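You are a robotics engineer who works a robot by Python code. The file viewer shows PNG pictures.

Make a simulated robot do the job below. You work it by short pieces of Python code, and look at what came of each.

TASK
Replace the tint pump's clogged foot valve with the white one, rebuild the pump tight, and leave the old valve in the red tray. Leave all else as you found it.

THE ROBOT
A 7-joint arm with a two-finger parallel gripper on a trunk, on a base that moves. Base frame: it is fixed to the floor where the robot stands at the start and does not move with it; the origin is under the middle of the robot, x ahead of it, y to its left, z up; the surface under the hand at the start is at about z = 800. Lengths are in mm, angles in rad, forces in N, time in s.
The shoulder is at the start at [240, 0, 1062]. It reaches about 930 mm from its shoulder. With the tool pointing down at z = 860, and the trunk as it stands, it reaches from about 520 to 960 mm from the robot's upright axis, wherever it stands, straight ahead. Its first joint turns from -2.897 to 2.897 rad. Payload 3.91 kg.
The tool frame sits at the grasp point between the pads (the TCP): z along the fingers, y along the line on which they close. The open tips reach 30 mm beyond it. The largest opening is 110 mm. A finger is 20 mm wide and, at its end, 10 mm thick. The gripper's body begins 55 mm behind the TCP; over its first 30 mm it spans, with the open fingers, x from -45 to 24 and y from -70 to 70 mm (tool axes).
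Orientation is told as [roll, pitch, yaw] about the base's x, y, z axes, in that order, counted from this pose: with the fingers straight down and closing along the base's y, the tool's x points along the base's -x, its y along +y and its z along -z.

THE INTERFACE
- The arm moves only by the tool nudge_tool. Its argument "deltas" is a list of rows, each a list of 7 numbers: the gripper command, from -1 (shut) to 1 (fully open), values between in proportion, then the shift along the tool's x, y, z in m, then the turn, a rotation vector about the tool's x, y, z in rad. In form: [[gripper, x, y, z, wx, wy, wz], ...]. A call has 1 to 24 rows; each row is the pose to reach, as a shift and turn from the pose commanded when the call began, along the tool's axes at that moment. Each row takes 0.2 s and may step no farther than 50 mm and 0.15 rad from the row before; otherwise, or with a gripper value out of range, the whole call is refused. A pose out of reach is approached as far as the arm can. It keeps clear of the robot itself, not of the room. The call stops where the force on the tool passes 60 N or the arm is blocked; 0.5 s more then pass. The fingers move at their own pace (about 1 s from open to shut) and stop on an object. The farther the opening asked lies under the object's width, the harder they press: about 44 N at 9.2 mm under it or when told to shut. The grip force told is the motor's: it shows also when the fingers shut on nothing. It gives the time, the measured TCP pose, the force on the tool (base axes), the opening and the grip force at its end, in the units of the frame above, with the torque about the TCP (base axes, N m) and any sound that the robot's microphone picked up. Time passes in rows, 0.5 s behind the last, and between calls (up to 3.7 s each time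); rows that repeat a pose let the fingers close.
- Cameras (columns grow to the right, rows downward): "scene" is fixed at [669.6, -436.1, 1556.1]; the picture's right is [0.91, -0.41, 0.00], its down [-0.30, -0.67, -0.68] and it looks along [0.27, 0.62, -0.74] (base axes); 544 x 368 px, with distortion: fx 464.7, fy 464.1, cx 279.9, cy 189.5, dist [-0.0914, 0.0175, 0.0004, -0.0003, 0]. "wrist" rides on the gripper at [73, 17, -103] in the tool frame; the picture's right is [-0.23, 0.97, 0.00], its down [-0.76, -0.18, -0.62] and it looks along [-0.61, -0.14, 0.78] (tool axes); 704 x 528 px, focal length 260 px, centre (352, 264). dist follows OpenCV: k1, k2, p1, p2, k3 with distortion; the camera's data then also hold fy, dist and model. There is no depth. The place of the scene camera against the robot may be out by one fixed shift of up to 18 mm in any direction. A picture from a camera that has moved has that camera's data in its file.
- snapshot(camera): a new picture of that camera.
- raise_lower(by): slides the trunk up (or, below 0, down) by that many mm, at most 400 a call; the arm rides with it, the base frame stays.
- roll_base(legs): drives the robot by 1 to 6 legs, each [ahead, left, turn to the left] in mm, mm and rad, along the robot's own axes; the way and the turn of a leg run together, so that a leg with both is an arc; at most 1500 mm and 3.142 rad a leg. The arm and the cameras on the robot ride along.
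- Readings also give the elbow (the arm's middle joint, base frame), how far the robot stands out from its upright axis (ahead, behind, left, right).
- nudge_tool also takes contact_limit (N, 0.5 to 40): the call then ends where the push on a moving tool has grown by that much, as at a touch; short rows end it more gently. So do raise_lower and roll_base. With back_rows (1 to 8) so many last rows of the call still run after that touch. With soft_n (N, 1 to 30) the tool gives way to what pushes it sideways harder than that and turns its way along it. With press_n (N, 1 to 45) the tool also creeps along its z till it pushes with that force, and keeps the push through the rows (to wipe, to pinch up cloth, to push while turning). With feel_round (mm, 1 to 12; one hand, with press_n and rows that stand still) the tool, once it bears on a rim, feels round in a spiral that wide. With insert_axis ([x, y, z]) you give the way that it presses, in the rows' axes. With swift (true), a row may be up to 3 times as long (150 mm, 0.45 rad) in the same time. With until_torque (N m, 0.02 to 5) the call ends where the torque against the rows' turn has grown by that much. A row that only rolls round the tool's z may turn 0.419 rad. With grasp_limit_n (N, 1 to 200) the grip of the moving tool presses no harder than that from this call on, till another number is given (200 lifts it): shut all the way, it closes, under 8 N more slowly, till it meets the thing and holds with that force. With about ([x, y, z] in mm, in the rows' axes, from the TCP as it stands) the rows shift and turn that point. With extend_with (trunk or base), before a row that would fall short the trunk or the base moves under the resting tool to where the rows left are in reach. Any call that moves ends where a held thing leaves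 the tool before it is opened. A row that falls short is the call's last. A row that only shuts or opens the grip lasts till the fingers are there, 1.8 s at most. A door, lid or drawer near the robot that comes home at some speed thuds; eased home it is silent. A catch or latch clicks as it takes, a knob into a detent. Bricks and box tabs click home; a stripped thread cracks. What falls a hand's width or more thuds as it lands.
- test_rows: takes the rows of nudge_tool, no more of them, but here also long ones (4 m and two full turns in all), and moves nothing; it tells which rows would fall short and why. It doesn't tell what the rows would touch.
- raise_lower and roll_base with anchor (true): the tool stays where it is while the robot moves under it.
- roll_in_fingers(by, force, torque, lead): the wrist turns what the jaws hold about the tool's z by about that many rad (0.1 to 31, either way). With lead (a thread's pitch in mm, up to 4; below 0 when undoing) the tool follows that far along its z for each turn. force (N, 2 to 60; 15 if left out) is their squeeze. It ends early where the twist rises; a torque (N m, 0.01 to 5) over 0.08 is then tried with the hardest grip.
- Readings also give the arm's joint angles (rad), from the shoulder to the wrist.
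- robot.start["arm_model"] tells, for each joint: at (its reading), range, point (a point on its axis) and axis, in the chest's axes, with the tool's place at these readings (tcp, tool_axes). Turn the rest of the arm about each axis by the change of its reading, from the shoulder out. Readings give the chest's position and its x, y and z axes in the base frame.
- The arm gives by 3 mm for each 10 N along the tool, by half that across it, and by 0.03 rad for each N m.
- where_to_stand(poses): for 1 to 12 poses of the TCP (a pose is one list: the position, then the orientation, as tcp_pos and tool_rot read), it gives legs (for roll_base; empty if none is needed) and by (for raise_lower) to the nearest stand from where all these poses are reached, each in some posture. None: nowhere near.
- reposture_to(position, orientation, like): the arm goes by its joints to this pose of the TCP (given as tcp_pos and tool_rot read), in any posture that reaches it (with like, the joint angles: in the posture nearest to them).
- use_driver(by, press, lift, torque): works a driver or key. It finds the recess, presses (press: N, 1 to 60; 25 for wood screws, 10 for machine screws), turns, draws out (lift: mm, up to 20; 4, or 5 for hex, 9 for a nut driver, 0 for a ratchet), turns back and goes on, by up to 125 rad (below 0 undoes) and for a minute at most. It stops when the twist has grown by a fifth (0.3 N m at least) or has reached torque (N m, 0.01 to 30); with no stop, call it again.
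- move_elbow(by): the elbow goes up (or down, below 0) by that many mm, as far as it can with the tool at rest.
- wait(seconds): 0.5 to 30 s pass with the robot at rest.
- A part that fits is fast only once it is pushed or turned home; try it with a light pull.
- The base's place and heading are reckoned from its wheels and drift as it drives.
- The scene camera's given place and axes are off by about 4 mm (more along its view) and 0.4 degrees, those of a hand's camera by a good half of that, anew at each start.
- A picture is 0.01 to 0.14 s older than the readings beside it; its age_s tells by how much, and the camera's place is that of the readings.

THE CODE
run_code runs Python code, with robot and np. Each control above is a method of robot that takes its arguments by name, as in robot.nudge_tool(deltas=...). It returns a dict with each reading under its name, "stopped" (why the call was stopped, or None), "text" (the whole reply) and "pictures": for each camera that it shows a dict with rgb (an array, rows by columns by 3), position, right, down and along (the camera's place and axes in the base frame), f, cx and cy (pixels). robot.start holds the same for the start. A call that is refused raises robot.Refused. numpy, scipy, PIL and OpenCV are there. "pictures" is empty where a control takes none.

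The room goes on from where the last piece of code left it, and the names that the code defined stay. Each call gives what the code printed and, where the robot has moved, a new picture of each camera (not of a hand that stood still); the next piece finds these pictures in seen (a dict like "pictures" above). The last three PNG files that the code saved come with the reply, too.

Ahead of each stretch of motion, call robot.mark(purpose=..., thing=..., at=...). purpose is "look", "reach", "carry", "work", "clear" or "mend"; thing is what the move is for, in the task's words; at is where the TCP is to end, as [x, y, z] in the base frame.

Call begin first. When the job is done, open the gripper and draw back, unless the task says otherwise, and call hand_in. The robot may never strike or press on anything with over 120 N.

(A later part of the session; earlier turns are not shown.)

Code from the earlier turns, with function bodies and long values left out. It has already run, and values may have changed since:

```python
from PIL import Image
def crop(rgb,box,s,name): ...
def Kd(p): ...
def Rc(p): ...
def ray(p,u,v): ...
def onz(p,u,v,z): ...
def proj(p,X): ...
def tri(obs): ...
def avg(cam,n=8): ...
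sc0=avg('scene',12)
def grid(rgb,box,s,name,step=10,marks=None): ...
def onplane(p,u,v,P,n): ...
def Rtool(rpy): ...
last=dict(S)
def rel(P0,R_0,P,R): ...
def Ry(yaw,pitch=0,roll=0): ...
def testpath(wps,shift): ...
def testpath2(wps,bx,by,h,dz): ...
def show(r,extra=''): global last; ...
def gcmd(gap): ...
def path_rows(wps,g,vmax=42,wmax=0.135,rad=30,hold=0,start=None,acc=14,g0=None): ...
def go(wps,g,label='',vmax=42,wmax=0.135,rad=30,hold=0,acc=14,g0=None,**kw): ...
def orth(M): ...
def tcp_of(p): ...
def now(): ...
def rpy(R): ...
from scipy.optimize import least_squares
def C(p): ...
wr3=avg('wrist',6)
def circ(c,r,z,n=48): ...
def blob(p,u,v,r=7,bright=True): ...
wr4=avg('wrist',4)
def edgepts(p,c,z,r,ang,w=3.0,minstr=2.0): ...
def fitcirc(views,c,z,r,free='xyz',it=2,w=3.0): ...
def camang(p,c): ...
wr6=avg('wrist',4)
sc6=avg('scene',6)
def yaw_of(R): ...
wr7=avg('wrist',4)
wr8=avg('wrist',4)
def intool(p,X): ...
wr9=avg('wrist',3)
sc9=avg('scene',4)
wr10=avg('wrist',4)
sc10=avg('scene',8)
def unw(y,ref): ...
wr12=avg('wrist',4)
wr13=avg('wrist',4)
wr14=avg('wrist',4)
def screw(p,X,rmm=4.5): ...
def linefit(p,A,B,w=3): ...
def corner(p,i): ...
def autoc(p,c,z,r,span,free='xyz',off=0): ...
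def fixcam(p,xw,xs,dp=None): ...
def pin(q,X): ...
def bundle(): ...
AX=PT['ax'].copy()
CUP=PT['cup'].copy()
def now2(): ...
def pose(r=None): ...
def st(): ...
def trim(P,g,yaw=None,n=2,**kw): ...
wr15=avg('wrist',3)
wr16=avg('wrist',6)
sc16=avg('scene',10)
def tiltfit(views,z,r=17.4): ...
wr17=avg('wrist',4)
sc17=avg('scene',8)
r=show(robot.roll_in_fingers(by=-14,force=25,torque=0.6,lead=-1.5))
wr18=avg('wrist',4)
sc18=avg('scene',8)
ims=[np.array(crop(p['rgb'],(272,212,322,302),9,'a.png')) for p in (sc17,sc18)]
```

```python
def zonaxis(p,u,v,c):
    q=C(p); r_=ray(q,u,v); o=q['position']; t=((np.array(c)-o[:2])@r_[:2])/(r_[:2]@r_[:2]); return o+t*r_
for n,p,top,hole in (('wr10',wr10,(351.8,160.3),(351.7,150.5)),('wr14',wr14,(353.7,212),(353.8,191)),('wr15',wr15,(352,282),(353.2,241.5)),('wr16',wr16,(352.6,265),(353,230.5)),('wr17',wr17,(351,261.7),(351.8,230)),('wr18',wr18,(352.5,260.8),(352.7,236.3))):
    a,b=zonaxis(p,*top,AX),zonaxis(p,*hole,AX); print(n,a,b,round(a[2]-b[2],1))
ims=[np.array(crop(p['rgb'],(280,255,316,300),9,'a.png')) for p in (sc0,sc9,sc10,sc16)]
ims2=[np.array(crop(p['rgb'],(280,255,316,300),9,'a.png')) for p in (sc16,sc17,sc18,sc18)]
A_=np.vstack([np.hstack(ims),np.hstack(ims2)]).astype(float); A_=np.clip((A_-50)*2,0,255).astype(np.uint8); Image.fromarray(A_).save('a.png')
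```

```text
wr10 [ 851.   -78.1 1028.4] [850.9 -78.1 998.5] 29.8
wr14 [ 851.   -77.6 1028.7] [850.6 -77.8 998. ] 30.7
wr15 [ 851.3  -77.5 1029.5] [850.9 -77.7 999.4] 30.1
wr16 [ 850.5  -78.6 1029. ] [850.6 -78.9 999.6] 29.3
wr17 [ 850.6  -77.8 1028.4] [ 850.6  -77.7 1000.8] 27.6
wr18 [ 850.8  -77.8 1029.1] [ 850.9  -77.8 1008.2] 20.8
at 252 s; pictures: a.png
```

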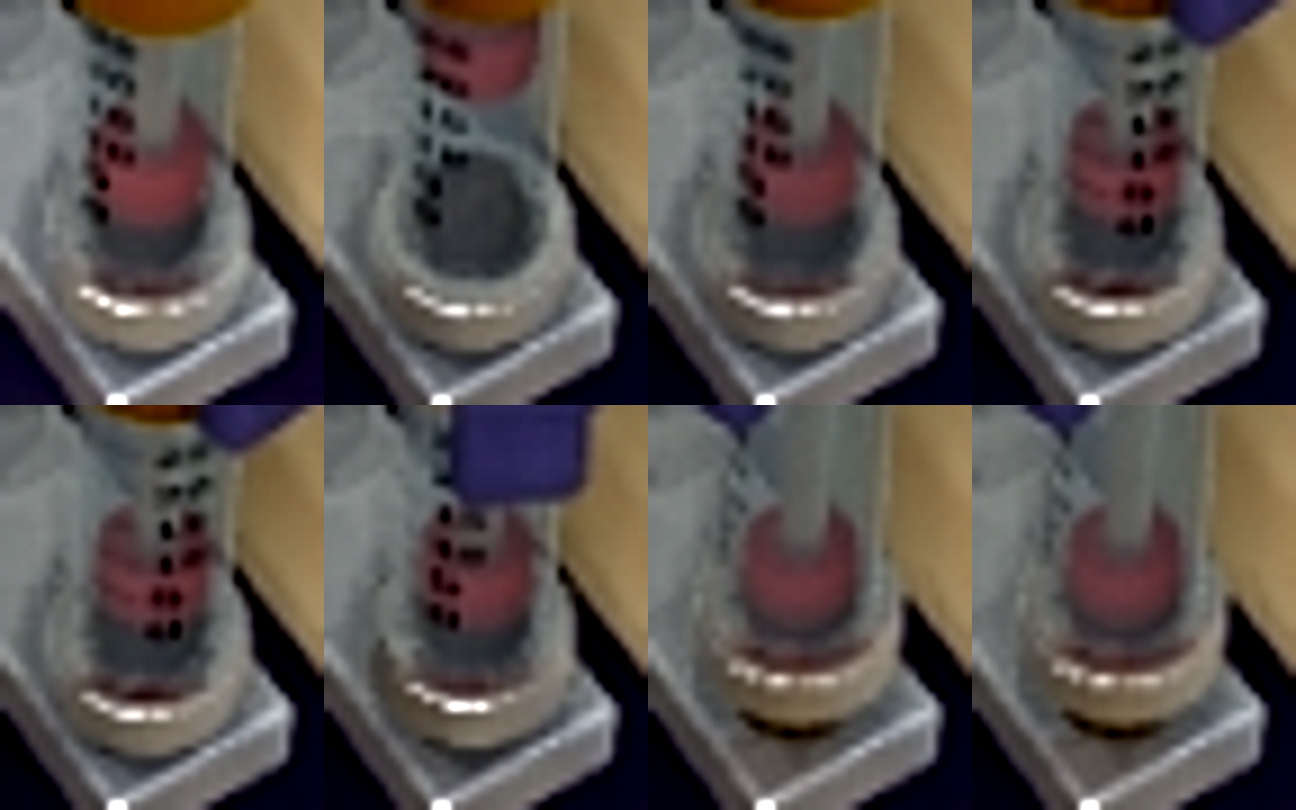

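```python
Pb_off,Rb_off=now2(); rb_off=last
robot.mark(purpose='mend',thing='pump barrel',at=[852,-77,1016])
r=show(robot.nudge_tool(deltas=[[-1,0,0,z/1000,0,0,0] for z in (1.2,2.4,3.4,4.2,5.0)],contact_limit=3)); st()
wr19=avg('wrist',4)
print(fitcirc([(wr18,camang(wr18,AX)+np.linspace(-1.2,1.2,30))],AX,1008,17.4,'z')[:2],fitcirc([(wr19,camang(wr19,AX)+np.linspace(-1.2,1.2,30))],AX,1005,17.4,'z')[:2])
```

```text
t 254.1 stop stopped in row 5: the force on the tool changed by as much as was asked; the commanded pose now lies on the row's line, as far along as the tool got tcp [852.9, -75.9, 1015.4] rot [-0.003, -0.001, -1.175] F [-1.9, -1.5, -2.8] T [0.02, 0.0, 0.04] gap 35.6 gf 22.1
   > joints allow a turn about the tool's z of: [5.76, -0.349]
   > stopped in row 5: the force on the tool changed by as much as was asked; the commanded pose now lies on the row's line, as far along as the tool got
   now [ 851.2  -77.4 1015.3] [-0.0032, -0.0018, -1.1753]
(array([ 850.5,  -77.9, 1009.1,   17.4]), 0.41) (array([ 850.5,  -77.9, 1006.6,   17.4]), 0.91)
at 254 s; pictures: scene, wrist
```

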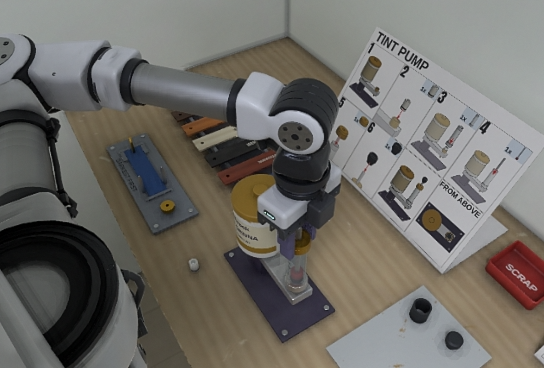

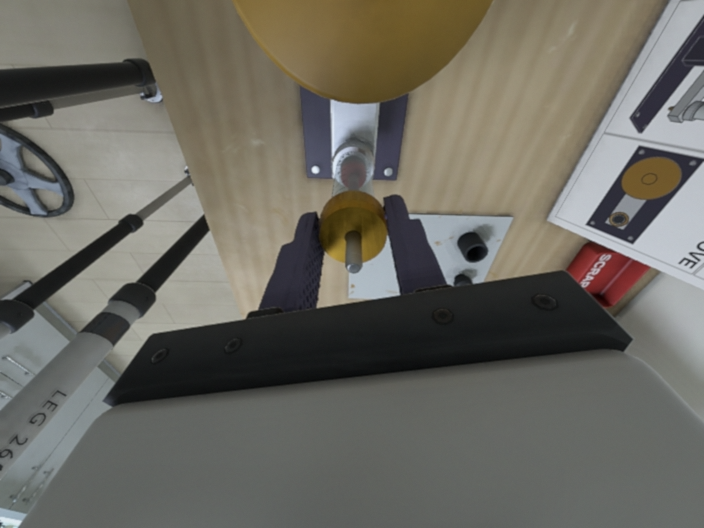

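```python
x,e,_=fitcirc([(wr13,np.linspace(0,6.28,40))],[1055,-252],828,11.5,'xyz'); print(x,e)
x2,e,_=fitcirc([(wr13,np.linspace(0,6.28,40))],[1055,-252],828.3,11.5,'xyr'); print(x2,e)
for p in (wr9,wr12):
    P,R=tcp_of(p); x3,e,_=fitcirc([(p,np.linspace(0,6.28,40))],P[:2],P[2]-4.5,11.5,'xyz'); print(x3,e,intool(p,x3[:3]))
KN=x2[:2]
robot.mark(purpose='clear',thing='pump barrel',at=[853,-77,1075])
P0,R_0=now2()
rows=[[gcmd(47),0,0,0,0,0,0]]+path_rows([([*P0[:2],1080],Ry(5.05)),([950,-170,1075],Ry(4.3)),([*KN,960],Ry(3.455)),([*KN,868],Ry(3.455))],gcmd(44),rad=30,start=(P0,R_0))
print(len(rows),robot.test_rows(deltas=rows)['text'])
robot.mark(purpose='reach',thing='plunger knob',at=[1057,-252,868])
r=show(robot.nudge_tool(deltas=rows)); st(); print(r['elbow'])
wr20=avg('wrist',4); sc20=avg('scene',6)
x,e,_=fitcirc([(wr20,np.linspace(0,6.28,40))],KN,828.3,11.5,'xy'); print(x,e,intool(wr20,x[:3]))
crop(sc20['rgb'],(260,200,340,310),8,'a.png')
```

```text
[1055.8 -251.7  831.1   11.5] 0.27
[1054.4 -251.7  828.3   11.7] 0.31
[ 849.   -79.1 1041.2   11.5] 0.17 [-0.7 -0.3  5. ]
[1054.  -251.6  827.5   11.5] 0.15 [-1.3 -0.7  5.7]
19 every row is in reach
 t 258.8 stop None tcp [1055.6, -251.6, 868.7] rot [-0.003, 0.0, -2.826] F [0.3, 0.2, 0.7] T [0.0, 0.0, 0.0] gap 43.6 gf 0.1
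   > joints allow a turn about the tool's z of: [4.189, -1.745]
   now [1053.6 -251.9  867.8] [-0.0029, -0.0014, -2.8251]
[834.8, 27.9, 1126.5]
[1054.8 -251.2  828.3   11.5] 0.24 [ 1.1  0.  38.6]
at 259 s; pictures: scene, wrist, a.png
```

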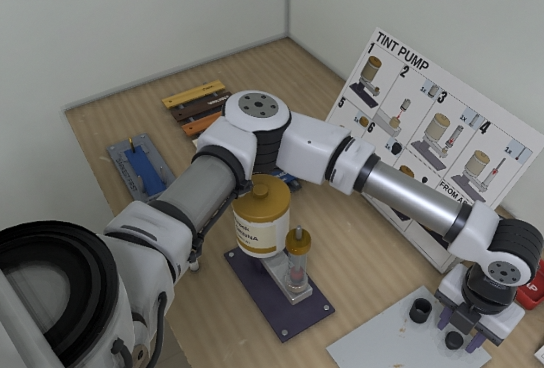

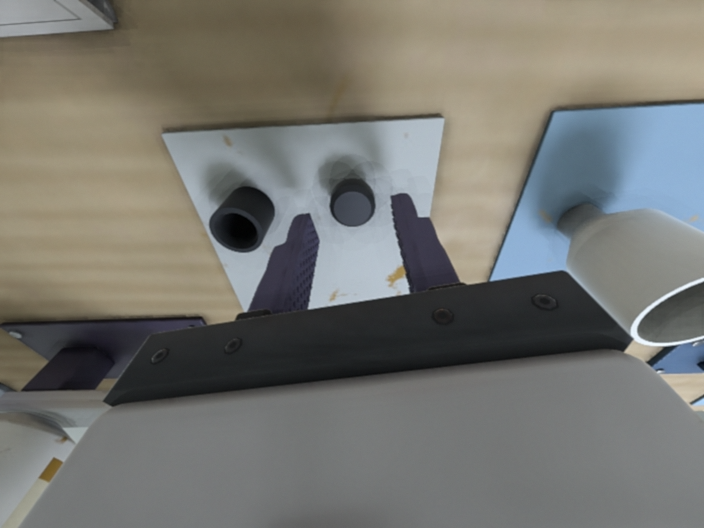

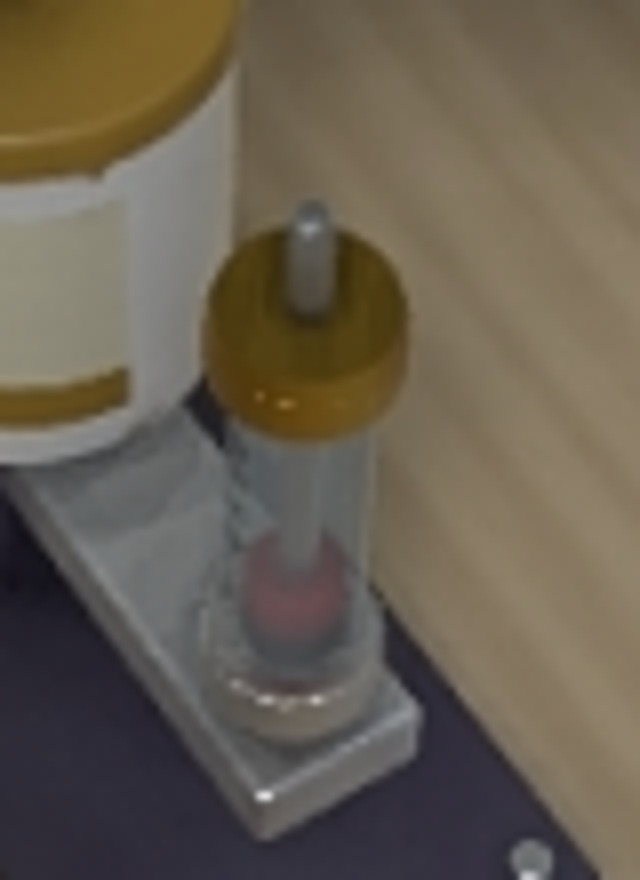

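```python
robot.mark(purpose='reach',thing='plunger knob',at=[1057,-251,836])
rows=[[gcmd(40),0.0005,0,0.012,0,0,0],[gcmd(37),0.001,0,0.025,0,0,0],[gcmd(35),0.001,0,0.0315,0,0,0],[gcmd(35),0.001,0,0.0315,0,0,0],[-1,0.001,0,0.0315,0,0,0]]
r=show(robot.nudge_tool(deltas=rows,grasp_limit_n=40)); st(); print(r['elbow'])
wr21=avg('wrist',3)
def held(p,ztool,r_,span=3.14,free='xyz'):
    P,R=tcp_of(p); c=P+R@[0,0,ztool]; x,e,E=fitcirc([(p,camang(p,c)+np.linspace(-span,span,40))],c[:2],c[2],r_,free); return intool(p,x[:3]).round(1),round(x[3],2),e
print(held(wr21,8,11.5))
robot.mark(purpose='carry',thing='plunger knob',at=[853,-77,1075])
r=go([([*KN,960],Ry(3.455)),([950,-170,1090],Ry(3.0)),([*AX,1095],Ry(2.6)),([*AX,1072],Ry(2.6))],-1,rad=30,hold=1); st(); print(r['joint angles'])
wr22=avg('wrist',4); sc22=avg('scene',6); print(held(wr22,8,11.5))
grid(wr22['rgb'],(300,120,410,280),7,'b.png'); crop(sc22['rgb'],(260,180,340,270),9,'a.png')
```

```text
t 260.5 stop None tcp [1056.7, -250.2, 837.3] rot [-0.006, -0.003, -2.825] F [-0.6, -0.3, -0.6] T [0.01, 0.01, -0.01] gap 26.8 gf 44.4
   > mean force: [-0.01, -0.07, 0.06]
   > joints allow a turn about the tool's z of: [4.189, -1.745]
   now [1054.9 -251.3  836.3] [-0.0053, -0.0019, -2.8239]
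[834.2, 22.0, 1113.0]
(array([-1.8, -0.3,  9.9]), np.float64(11.5), 0.15)
 t 264.0 stop None tcp [852.5, -75.6, 1070.5] rot [0.001, 0.007, 2.598] F [0.0, 0.3, -0.8] T [0.01, 0.01, -0.02] gap 26.8 gf 43.9
   > joints allow a turn about the tool's z of: [3.142, -1.745]
   now [ 851.3  -76.2 1070.3] [0.0, 0.0067, 2.5986]
[-1.33, 1.719, 1.264, 2.368, 1.248, 1.667, -0.178]
(array([-2.8, -0.6, 11.5]), np.float64(11.5), 0.18)
at 264 s; pictures: scene, wrist, b.png, a.png
```

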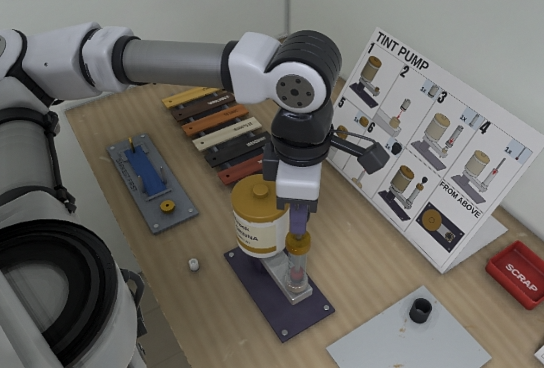

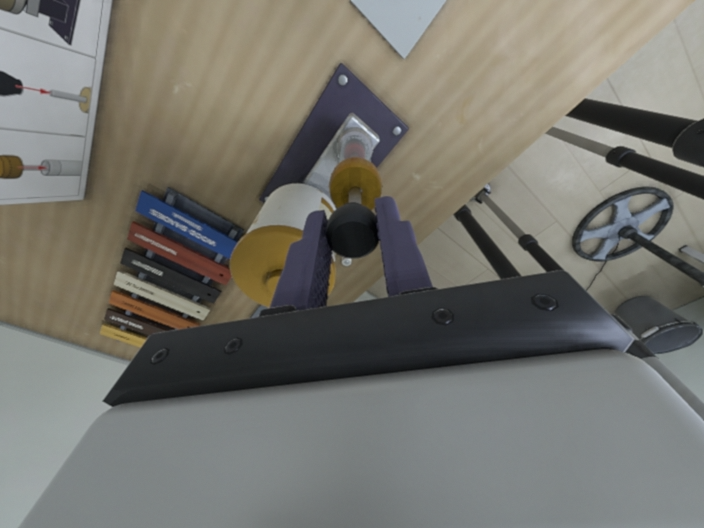

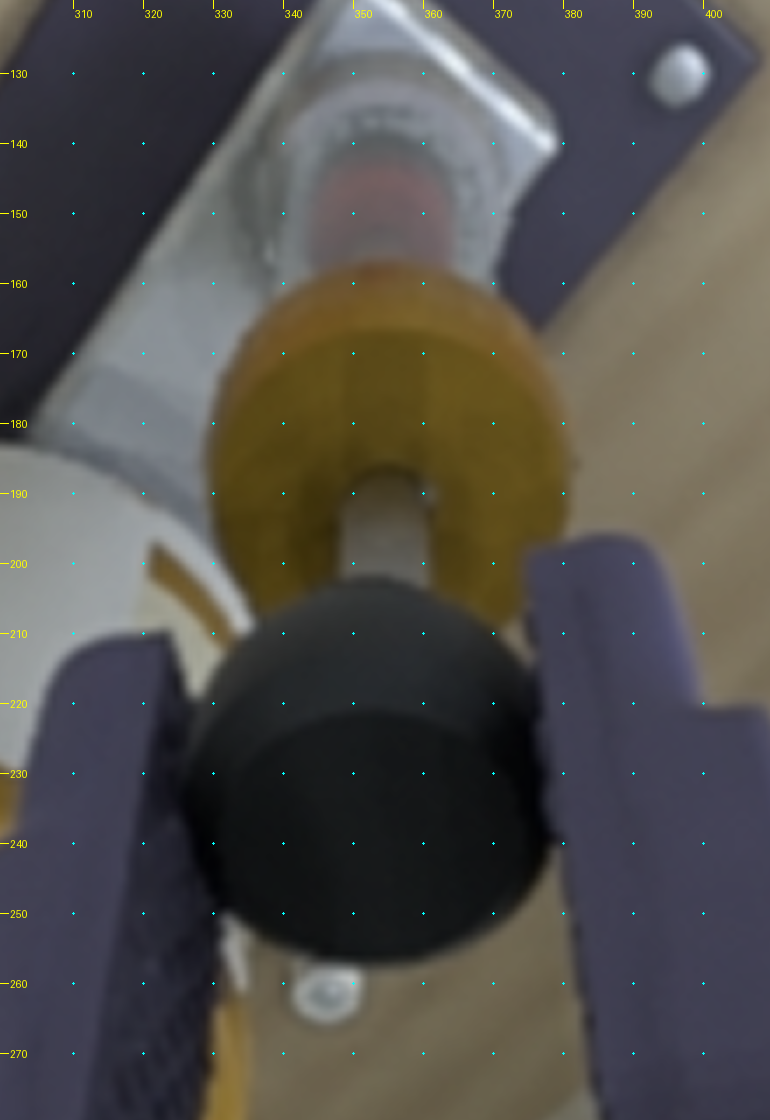

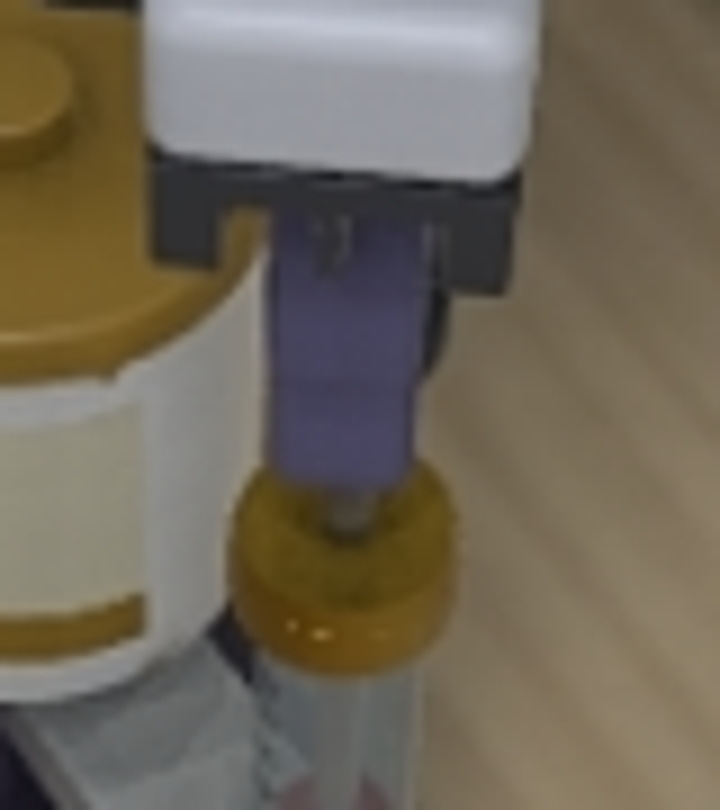

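```python
def held_z(p,ztool,r_,span=3.14):
    P,R=tcp_of(p); c=P+R@[0,0,ztool]; x,e,E=fitcirc([(p,camang(p,c)+np.linspace(-span,span,40))],c[:2],c[2],r_,'xyr'); return intool(p,x[:3]),round(x[3],2),e
k,rr,e=held_z(wr21,8.3,11.5); print(k,rr,e); k,rr,e=held_z(wr22,8.3,11.5); print(k,rr,e)
x,e,_=fitcirc([(wr22,camang(wr22,AX)+np.linspace(-2,2,40))],AX,1004.5,17.4,'xyz'); print(x,e,intool(wr22,x[:3]))
x,e,_=fitcirc([(wr22,camang(wr22,AX)+np.linspace(-2,2,40))],AX,1004.5,17.4,'xy'); print(x,e,intool(wr22,x[:3]),intool(wr22,[x[0],x[1],1029]))
print(intool(wr22,[*AX,1029]), tcp_of(wr22)[0])
for p in (sc0,sc6,sc10,sc20): print(fitcirc([(p,camang(p,AX)+np.linspace(-0.8,0.8,20))],AX,{id(sc0):980,id(sc20):990}.get(id(p),984),18.6,'z')[:2])
```

```text
[-0.8 -0.1  8.3] 11.34 0.14
[-0.7 -0.2  8.3] 11.17 0.18
[ 851.9  -77.9 1004.8   17.4] 0.12 [ 0.1  1.9 65.3]
[ 851.8  -77.9 1004.5   17.4] 0.14 [ 0.   1.8 65.6] [ 0.2  1.8 41.1]
[-0.9  2.5 41.1] [ 852.3  -76.1 1070.1]
(array([850.5, -77.9, 979.3,  18.6]), 0.1)
(array([850.5, -77.9, 983.6,  18.6]), 0.06)
(array([850.5, -77.9, 984. ,  18.6]), 0.12)
(array([850.5, -77.9, 988.5,  18.6]), 0.11)
at 264 s; pictures: none, as the robot has not moved
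```

```python
robot.mark(purpose='work',thing='plunger knob',at=[853,-77,1049.5])
P0,R_0=now2(); tgt=P0+R_0@[0.8,2.0,41]+[0,0,41-6.0]
d=np.array(rel(P0,R_0,tgt,Ry(2.6)))
r=show(robot.nudge_tool(deltas=[[-1]+list(d*0.6),[-1]+list(d)])); st()
wr23=avg('wrist',3); x,e,_=fitcirc([(wr23,camang(wr23,AX)+np.linspace(-1.8,1.8,40))],AX,1004.5,17.4,'xy'); print(x,e,intool(wr23,[x[0],x[1],1029]))
r=show(robot.nudge_tool(deltas=[[-1,0,0,0,0,0,0]]*8,press_n=22,feel_round=3)); st()
wr24=avg('wrist',3); print(held_z(wr24,8.3,11.3)); sc24=avg('scene',6)
grid(wr24['rgb'],(300,120,410,280),7,'b.png')
```

```text
t 264.8 stop None tcp [852.4, -77.6, 1064.6] rot [0.0, -0.002, 2.599] F [0.1, -0.3, -0.8] T [-0.01, -0.02, 0.0] gap 26.8 gf 44.2
   > joints allow a turn about the tool's z of: [3.142, -1.745]
   now [ 850.3  -78.1 1064.2] [-0.0009, -0.0023, 2.5988]
[ 850.9  -77.4 1004.5   17.4] 0.17 [ 0.3 -0.7 34.8]
 t 267.9 stop stopped in row 8: it sank and bears again, or is held from two sides; the commanded pose is now the measured one tcp [854.1, -77.7, 1049.7] rot [-0.002, 0.001, 2.599] F [-1.9, -1.1, 2.8] T [-0.05, 0.01, 0.03] gap 26.8 gf 44.0
   > mean force: [-0.11, 0.14, 5.41]
   > joints allow a turn about the tool's z of: [3.142, -2.269]
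   > the tool went since the first touch: [0.0, 0.2, -0.8]
   > heard: snap
   > stopped in row 8: it sank and bears again, or is held from two sides; the commanded pose is now the measured one
   now [ 851.7  -78.1 1048.8] [-0.0031, -0.0005, 2.6012]
(array([-0.8, -0.1,  8.3]), np.float64(11.23), 0.29)
at 268 s; pictures: scene, wrist, b.png
```

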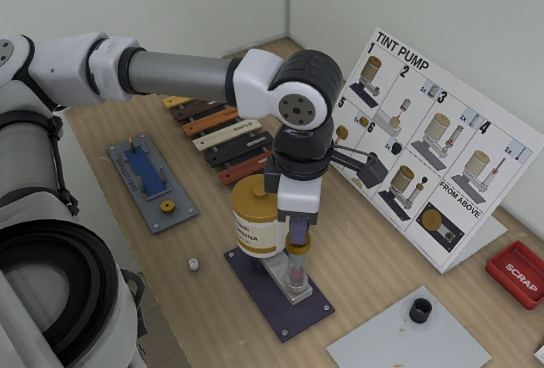

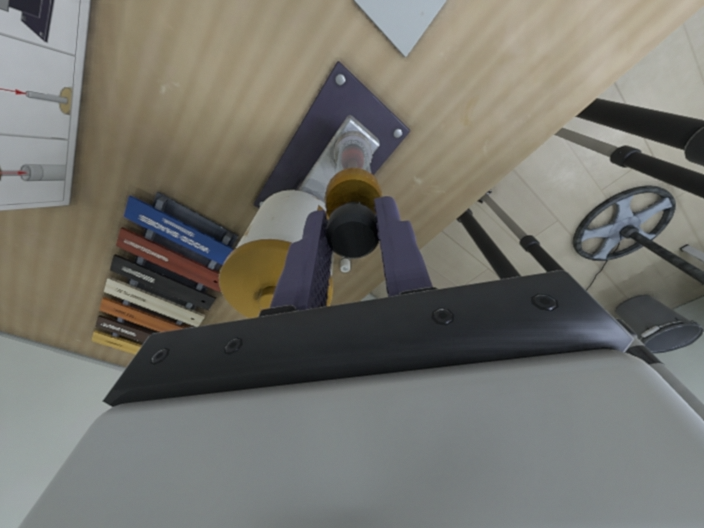

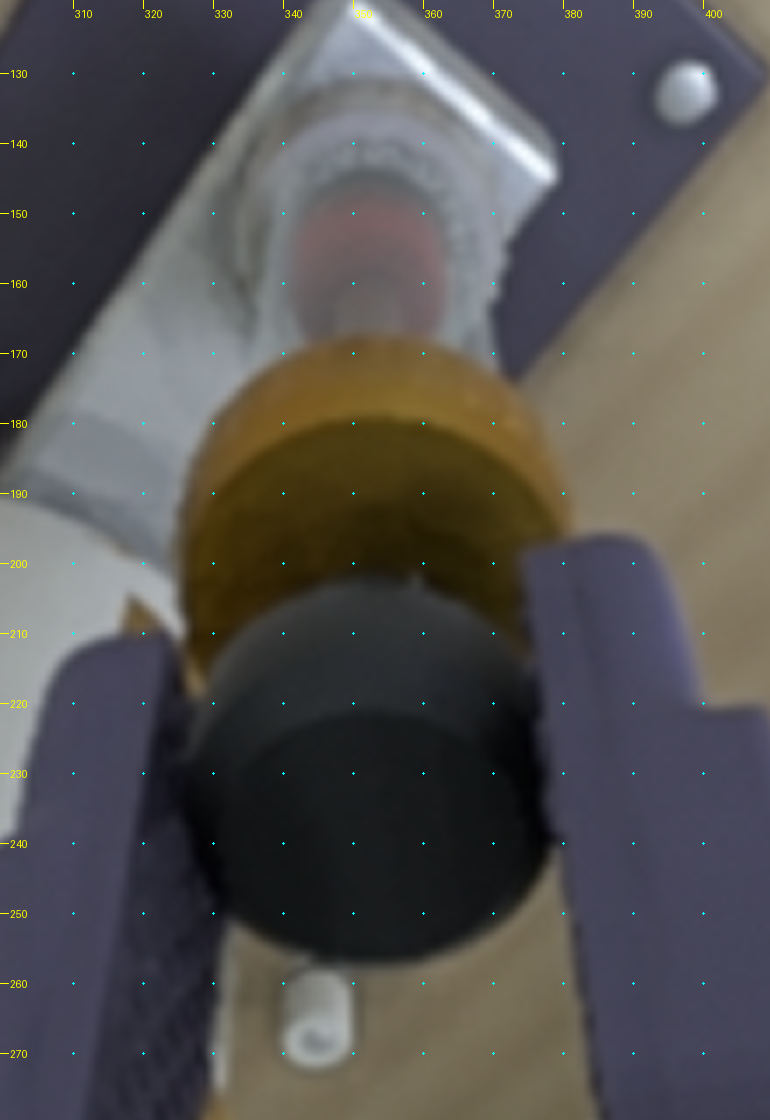

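```python
robot.mark(purpose='reach',thing='pump barrel (by its cap)',at=[853,-77,1009])
P0,R_0=now2()
rows=[[gcmd(46),0,0,0,0,0,0]]+path_rows([([*AX,1009],Ry(2.3))],gcmd(45),vmax=16,acc=8,start=(P0,R_0))
r=show(robot.nudge_tool(deltas=rows)); st()
wr25=avg('wrist',3); x,e,_=fitcirc([(wr25,camang(wr25,AX)+np.linspace(-1.8,1.8,40))],AX,1004.3,17.4,'xy'); o=intool(wr25,x[:3]); print(x,e,o)
```

```text
t 269.9 stop None tcp [853.4, -77.4, 1008.9] rot [-0.001, 0.0, 2.297] F [0.6, -0.7, 0.2] T [0.01, 0.0, 0.0] gap 45.5 gf 0.1
   > joints allow a turn about the tool's z of: [2.793, -3.142]
   now [ 851.2  -77.3 1008.1] [-0.0008, -0.0011, 2.298]
[ 851.   -77.2 1004.3   17.4] 0.17 [0.3 0.6 3.1]
at 270 s; pictures: scene, wrist
```

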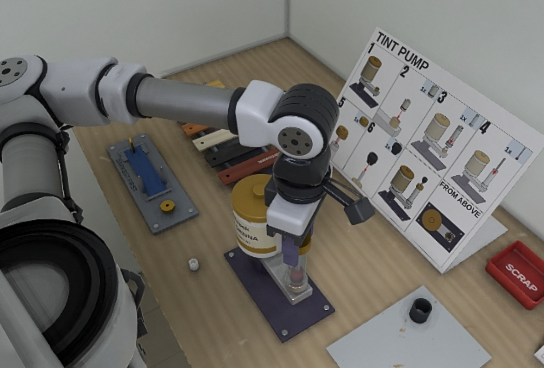

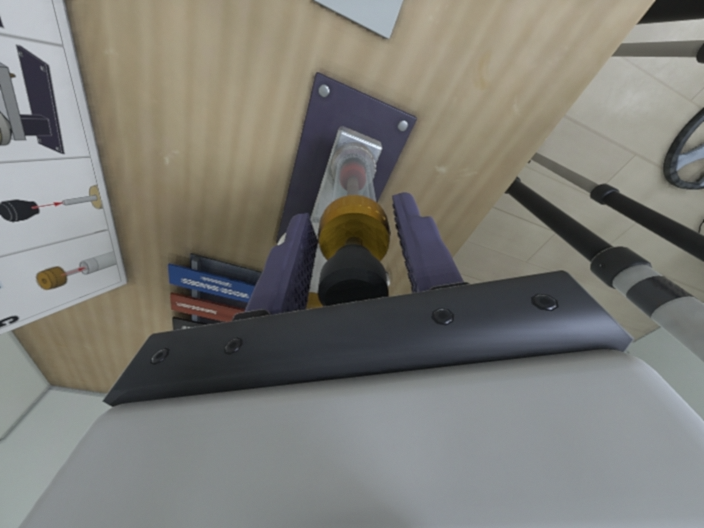

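```python
robot.mark(purpose='work',thing='pump barrel',at=[853,-77,1020])
d=[0.0002,0.0005,0,0,0,0]
r=show(robot.nudge_tool(deltas=[[gcmd(41)]+d,[-1]+d],grasp_limit_n=30)); st()
r=show(robot.nudge_tool(deltas=[[-1,0,0,-0.00005*k,0,0,-0.15*k] for k in range(1,9)],until_torque=0.2)); st()
sc26=avg('scene',6)
ims=[np.array(crop(p['rgb'],(272,212,322,302),9,'a.png')) for p in (sc20,sc26)]
Image.fromarray(np.hstack(ims)).save('a.png')
```

```text
t 271.6 stop None tcp [852.8, -77.7, 1008.5] rot [-0.001, 0.0, 2.297] F [-0.2, 0.5, -0.4] T [-0.03, -0.03, -0.01] gap 36.3 gf 26.0
   > joints allow a turn about the tool's z of: [2.793, -3.142]
   now [ 850.6  -77.5 1008. ] [-0.0007, -0.0012, 2.2983]
 t 272.7 stop stopped in row 3: the torque grew by the amount asked; the commanded pose is now the measured one tcp [852.9, -77.8, 1008.5] rot [-0.001, 0.001, 2.548] F [0.2, 0.2, -0.1] T [0.03, -0.04, -0.01] gap 35.6 gf 22.3
   > joints allow a turn about the tool's z of: [3.142, -2.793]
   > stopped in row 3: the torque grew by the amount asked; the commanded pose is now the measured one
   now [ 850.2  -77.9 1008.7] [-0.0, -0.0, 2.5494]
at 273 s; pictures: scene, wrist, a.png
```

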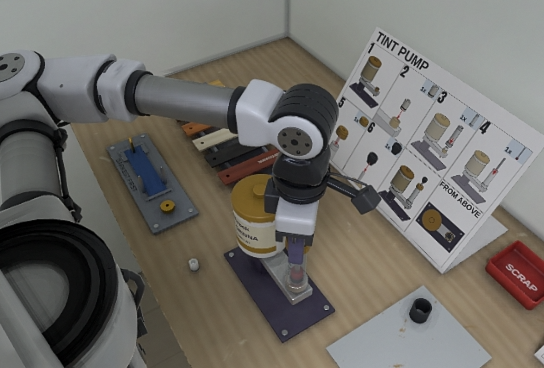

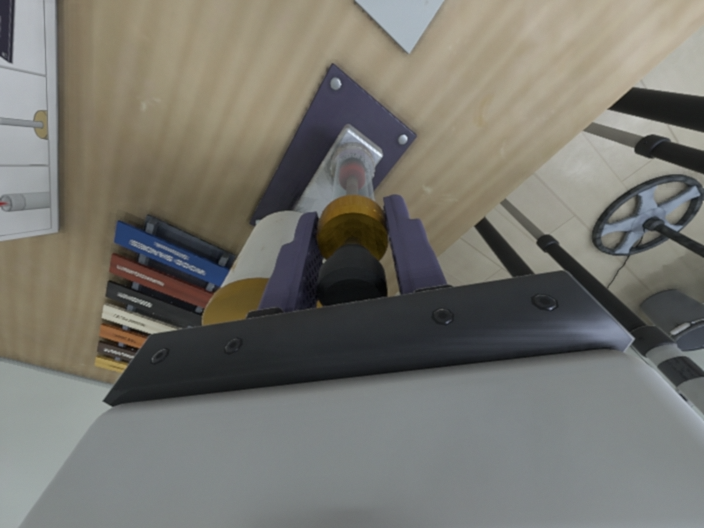

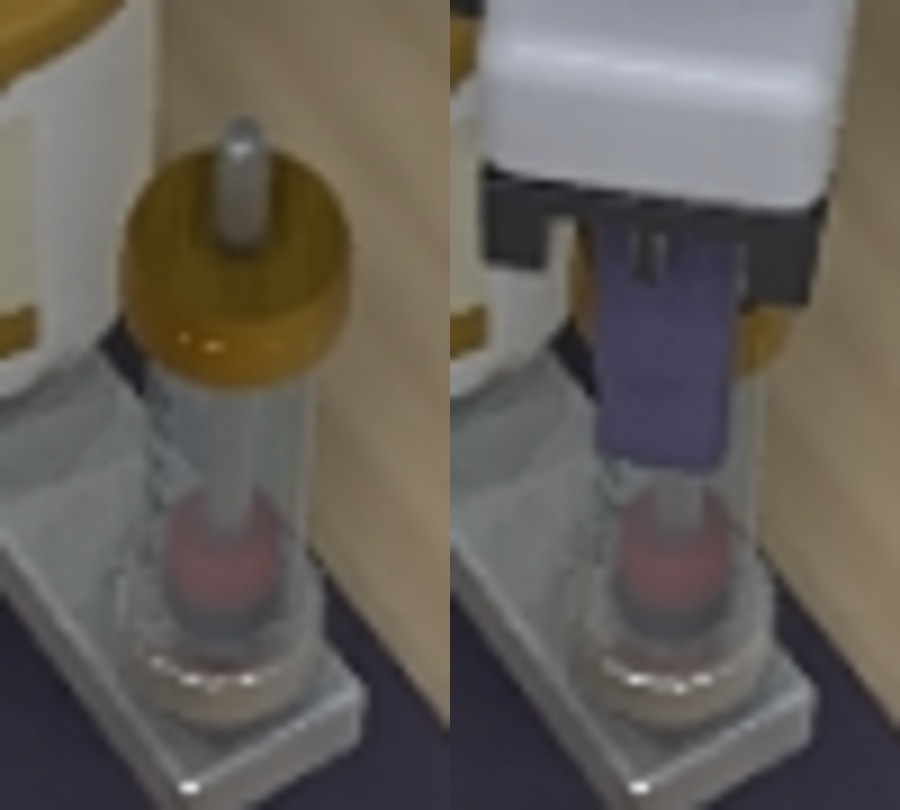

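```python
robot.mark(purpose='work',thing='pump barrel',at=[853,-77,1012])
r=show(robot.nudge_tool(deltas=[[-1,0,0,-0.001,0,0,0],[-1,0,0,-0.002,0,0,0],[-1,0,0,-0.002,0,0,0],[-1,0,0,-0.002,0,0,0]])); st()
if r['ft_force'][2]<-2.5:
    r=show(robot.nudge_tool(deltas=[[-1,0,0,-0.00003*k,0,0,-0.08*k] for k in range(1,11)],until_torque=0.25)); st()
```

```text
t 273.7 stop None tcp [853.0, -77.1, 1010.3] rot [-0.001, 0.001, 2.548] F [-0.1, 0.4, -0.8] T [-0.02, 0.03, -0.01] gap 35.7 gf 25.4
   > mean force: [-0.3, -0.21, -3.17]
   > joints allow a turn about the tool's z of: [3.142, -2.793]
   now [ 850.5  -77.5 1010.2] [-0.0011, -0.0008, 2.5492]
at 274 s; pictures: scene, wrist
```

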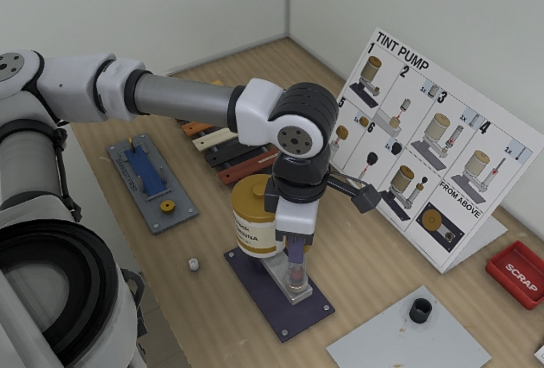

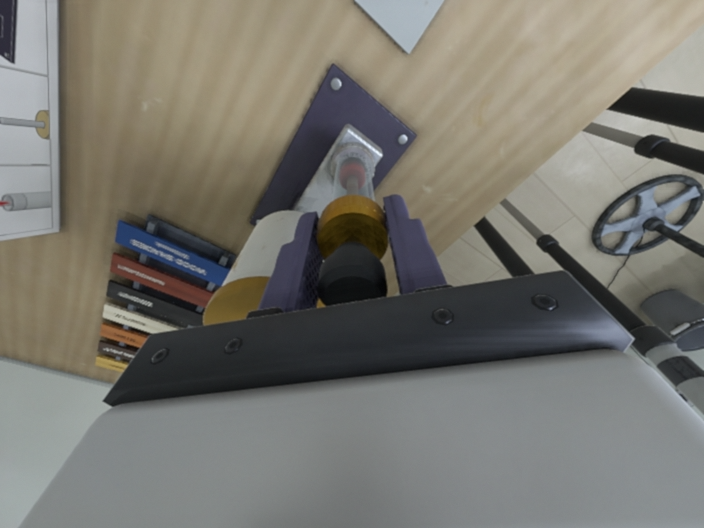

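```python
r=show(robot.nudge_tool(deltas=[[-1,0,0,-z/1000,0,0,0] for z in (2,4.5,7.5,10,10,10)],contact_limit=5)); st()
sc27=avg('scene',8); wr27=avg('wrist',4)
ims=[np.array(crop(p['rgb'],(272,212,322,302),9,'a.png')) for p in (sc26,sc27)]
Image.fromarray(np.hstack(ims)).save('a.png'); grid(wr27['rgb'],(300,120,410,300),6,'b.png')
```

```text
t 275.0 stop None tcp [853.5, -77.5, 1020.7] rot [-0.001, 0.0, 2.548] F [-0.9, 0.6, -0.5] T [-0.01, -0.01, 0.0] gap 35.7 gf 25.2
   > mean force: [0.24, -0.01, -1.13]
   > joints allow a turn about the tool's z of: [3.142, -2.793]
   now [ 851.5  -78.3 1020.8] [-0.0006, -0.0017, 2.5488]
at 275 s; pictures: scene, wrist, a.png, b.png
```

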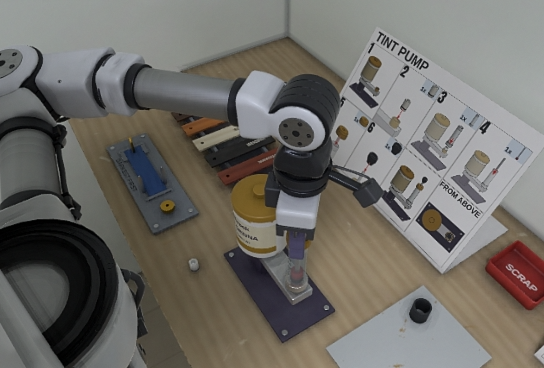

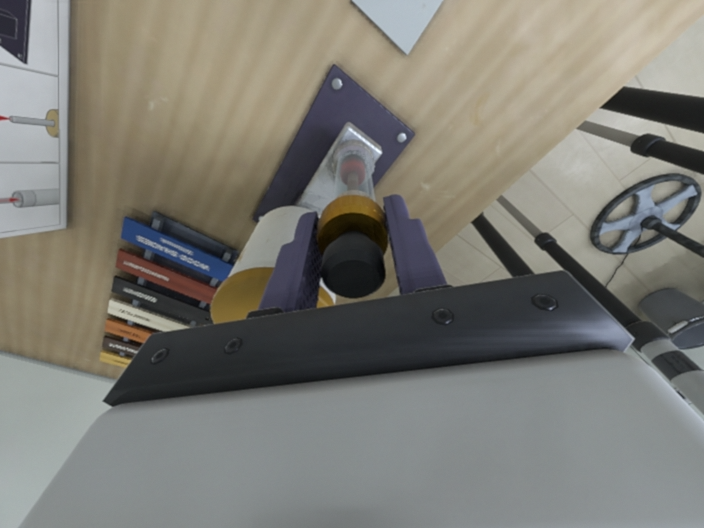

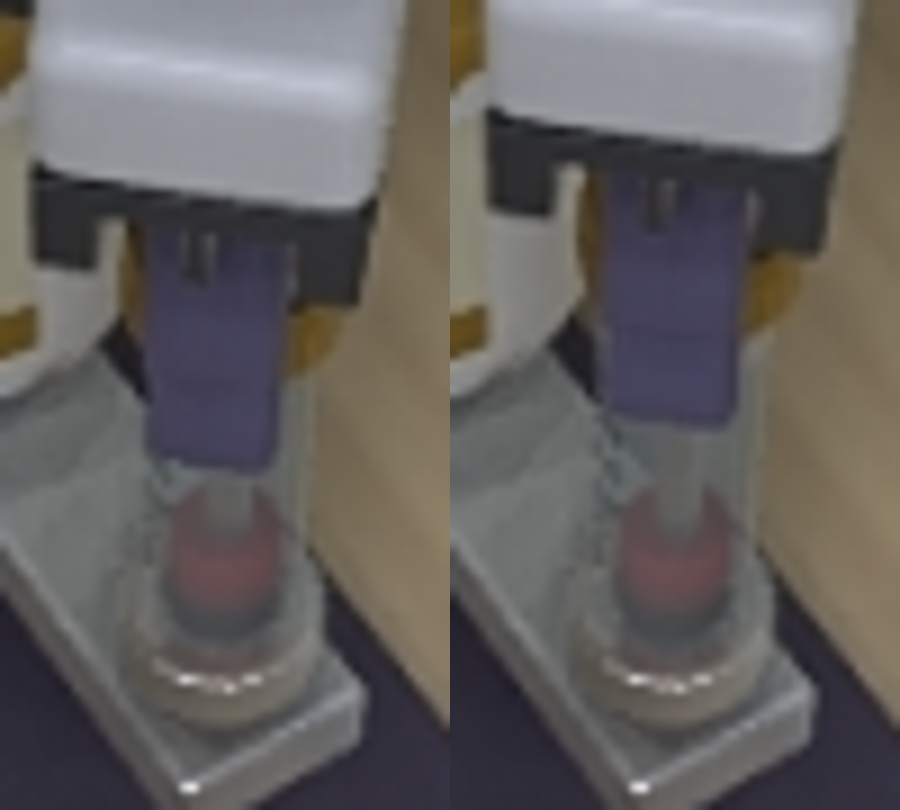

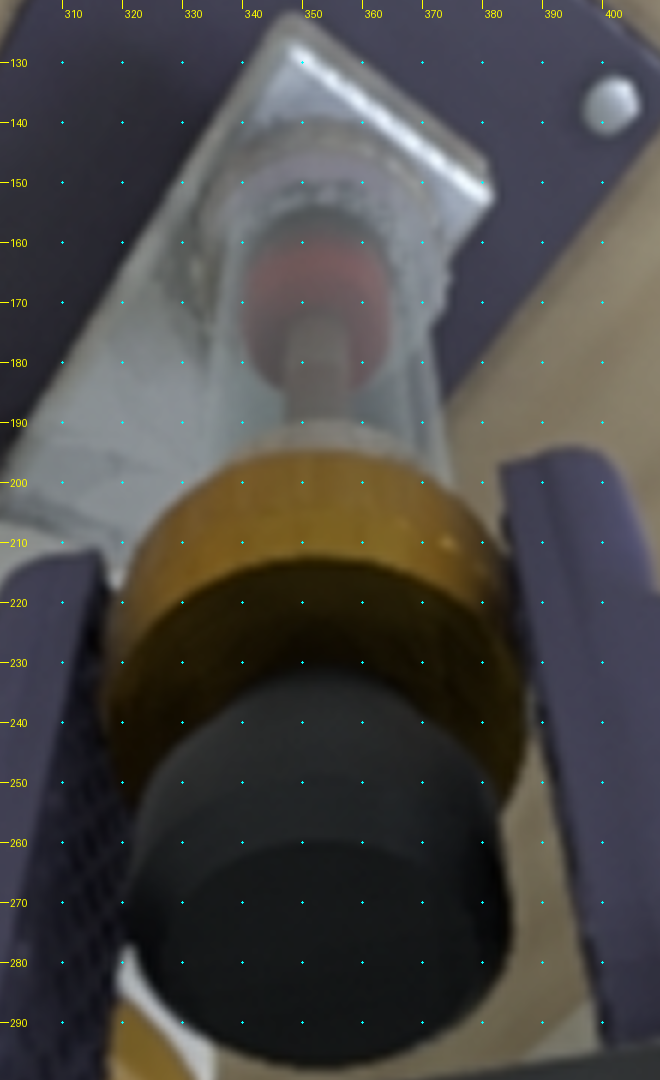

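```python
robot.mark(purpose='carry',thing='plunger with cap and knob',at=[1039,-182,965])
P0,R_0=now2(); print(P0)
r=show(robot.nudge_tool(deltas=[[-1,0,0,-z/1000,0,0,0] for z in (6,18,34,52,70,88,104,116)],contact_limit=6)); st()
sc28=avg('scene',8); wr28=avg('wrist',4)
grid(sc28['rgb'],(265,150,340,305),7,'a.png'); grid(wr28['rgb'],(300,100,410,300),6,'b.png')
```

```text
[ 851.5  -78.3 1020.8]
 t 280.1 stop None tcp [853.3, -77.8, 1136.2] rot [-0.001, 0.001, 2.548] F [0.0, 0.6, -1.0] T [-0.02, -0.02, 0.01] gap 35.7 gf 25.4
   > joints allow a turn about the tool's z of: [3.142, -0.873]
   now [ 850.7  -78.  1135.7] [0.0001, -0.0003, 2.5495]
at 280 s; pictures: scene, wrist, a.png, b.png
```

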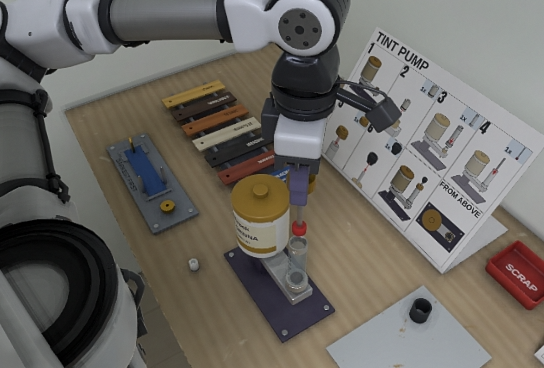

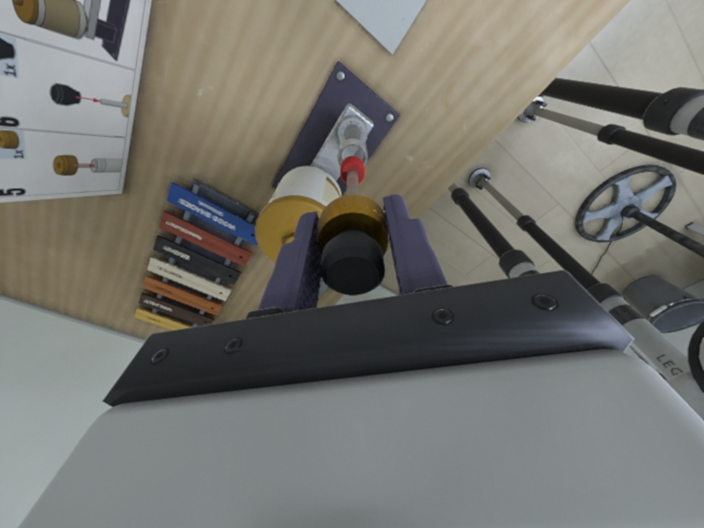

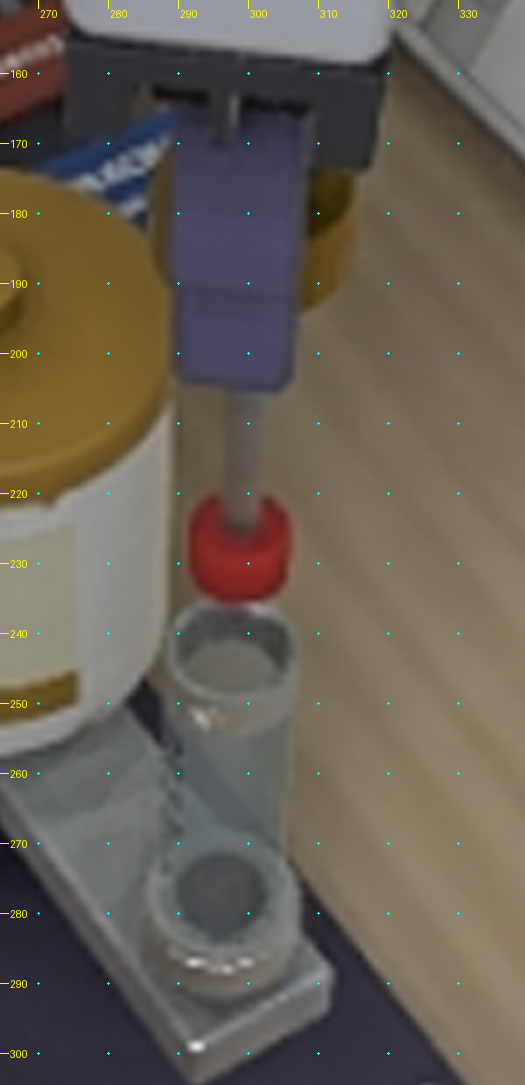

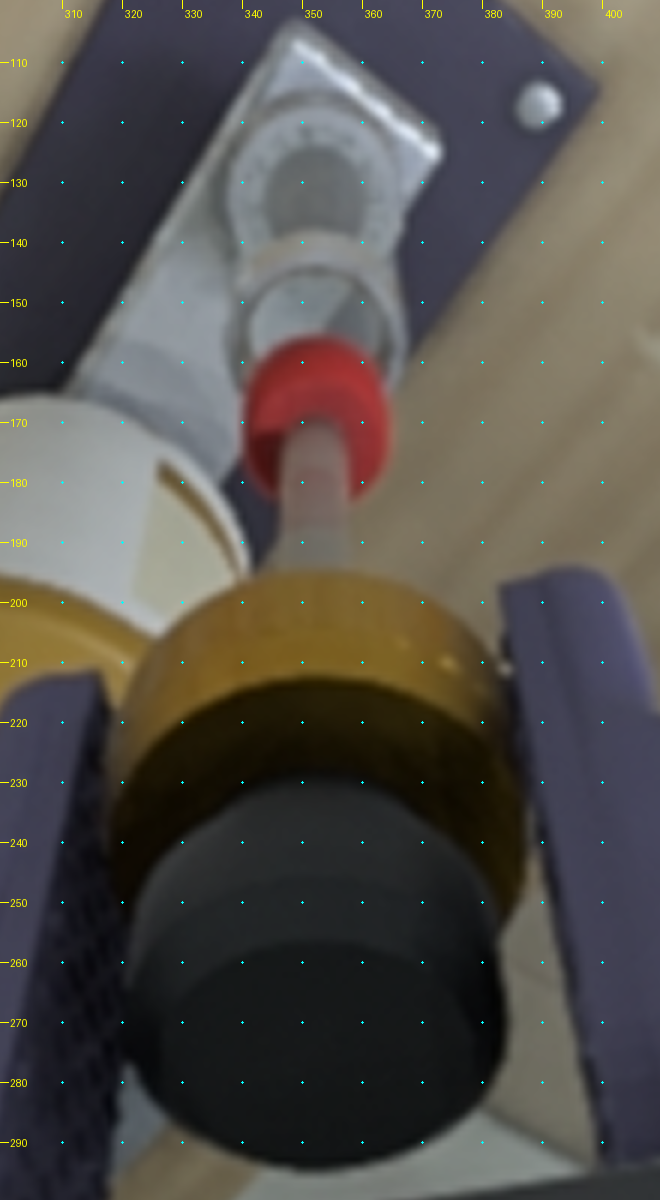

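```python
xp,e,_=fitcirc([(wr28,camang(wr28,AX)+np.linspace(-1.2,1.2,20)),(sc28,camang(sc28,AX)+np.linspace(-1.2,1.2,20))],AX,1018,10.3,'xyzr'); print('piston bottom',xp,e,intool(wr28,xp[:3]))
xb,e,_=fitcirc([(wr28,camang(wr28,AX)+np.linspace(-1.4,1.4,20)),(sc28,camang(sc28,AX)+np.linspace(-3,3,30))],AX,996,11.2,'xyzr',w=1.5); print('barrel bore top',xb,e)
grid(sc28['rgb'],(280,212,316,300),12,'a.png',marks=proj(C(sc28),np.vstack([circ(xp,xp[3],xp[2],24),circ(AX,13.8,996,24),circ(AX,xb[3],xb[2],24),circ(AX,18.5,884,24),circ(AX,18.5,897,24)])))
PIS=intool(wr28,xp[:3])
robot.mark(purpose='carry',thing='plunger with cap and knob',at=[1039,-182,968])
r=go([([940,-150,1135],Ry(2.55)),([*CUP,1050],Ry(2.55)),([*CUP,968],Ry(2.55))],-1,vmax=30,acc=7,rad=45,hold=2); st(); print(r['elbow'])
wr29=avg('wrist',4); sc29=avg('scene',6)
grid(wr29['rgb'],(315,120,390,210),11,'b.png',marks=proj(C(wr29),np.vstack([circ(CUP,15.7,834.7,24),circ(CUP,12.8,834.7,24)])))
```

```text
piston bottom [ 850.8  -78.  1021.6    9.8] 0.13 [  0.8   0.  113.7]
barrel bore top [850.  -78.6 994.5  11.4] 0.19
 t 283.6 stop None tcp [1037.9, -183.6, 970.0] rot [-0.001, 0.001, 2.548] F [0.4, 0.4, -1.1] T [0.01, -0.01, 0.0] gap 35.7 gf 25.5
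   > mean force: [0.28, 0.09, -1.43]
   > joints allow a turn about the tool's z of: [3.142, -2.793]
   now [1036.3 -183.2  969.5] [-0.0002, -0.0014, 2.5498]
[780.4, 67.7, 1225.5]
at 284 s; pictures: scene, wrist, a.png, b.png
```

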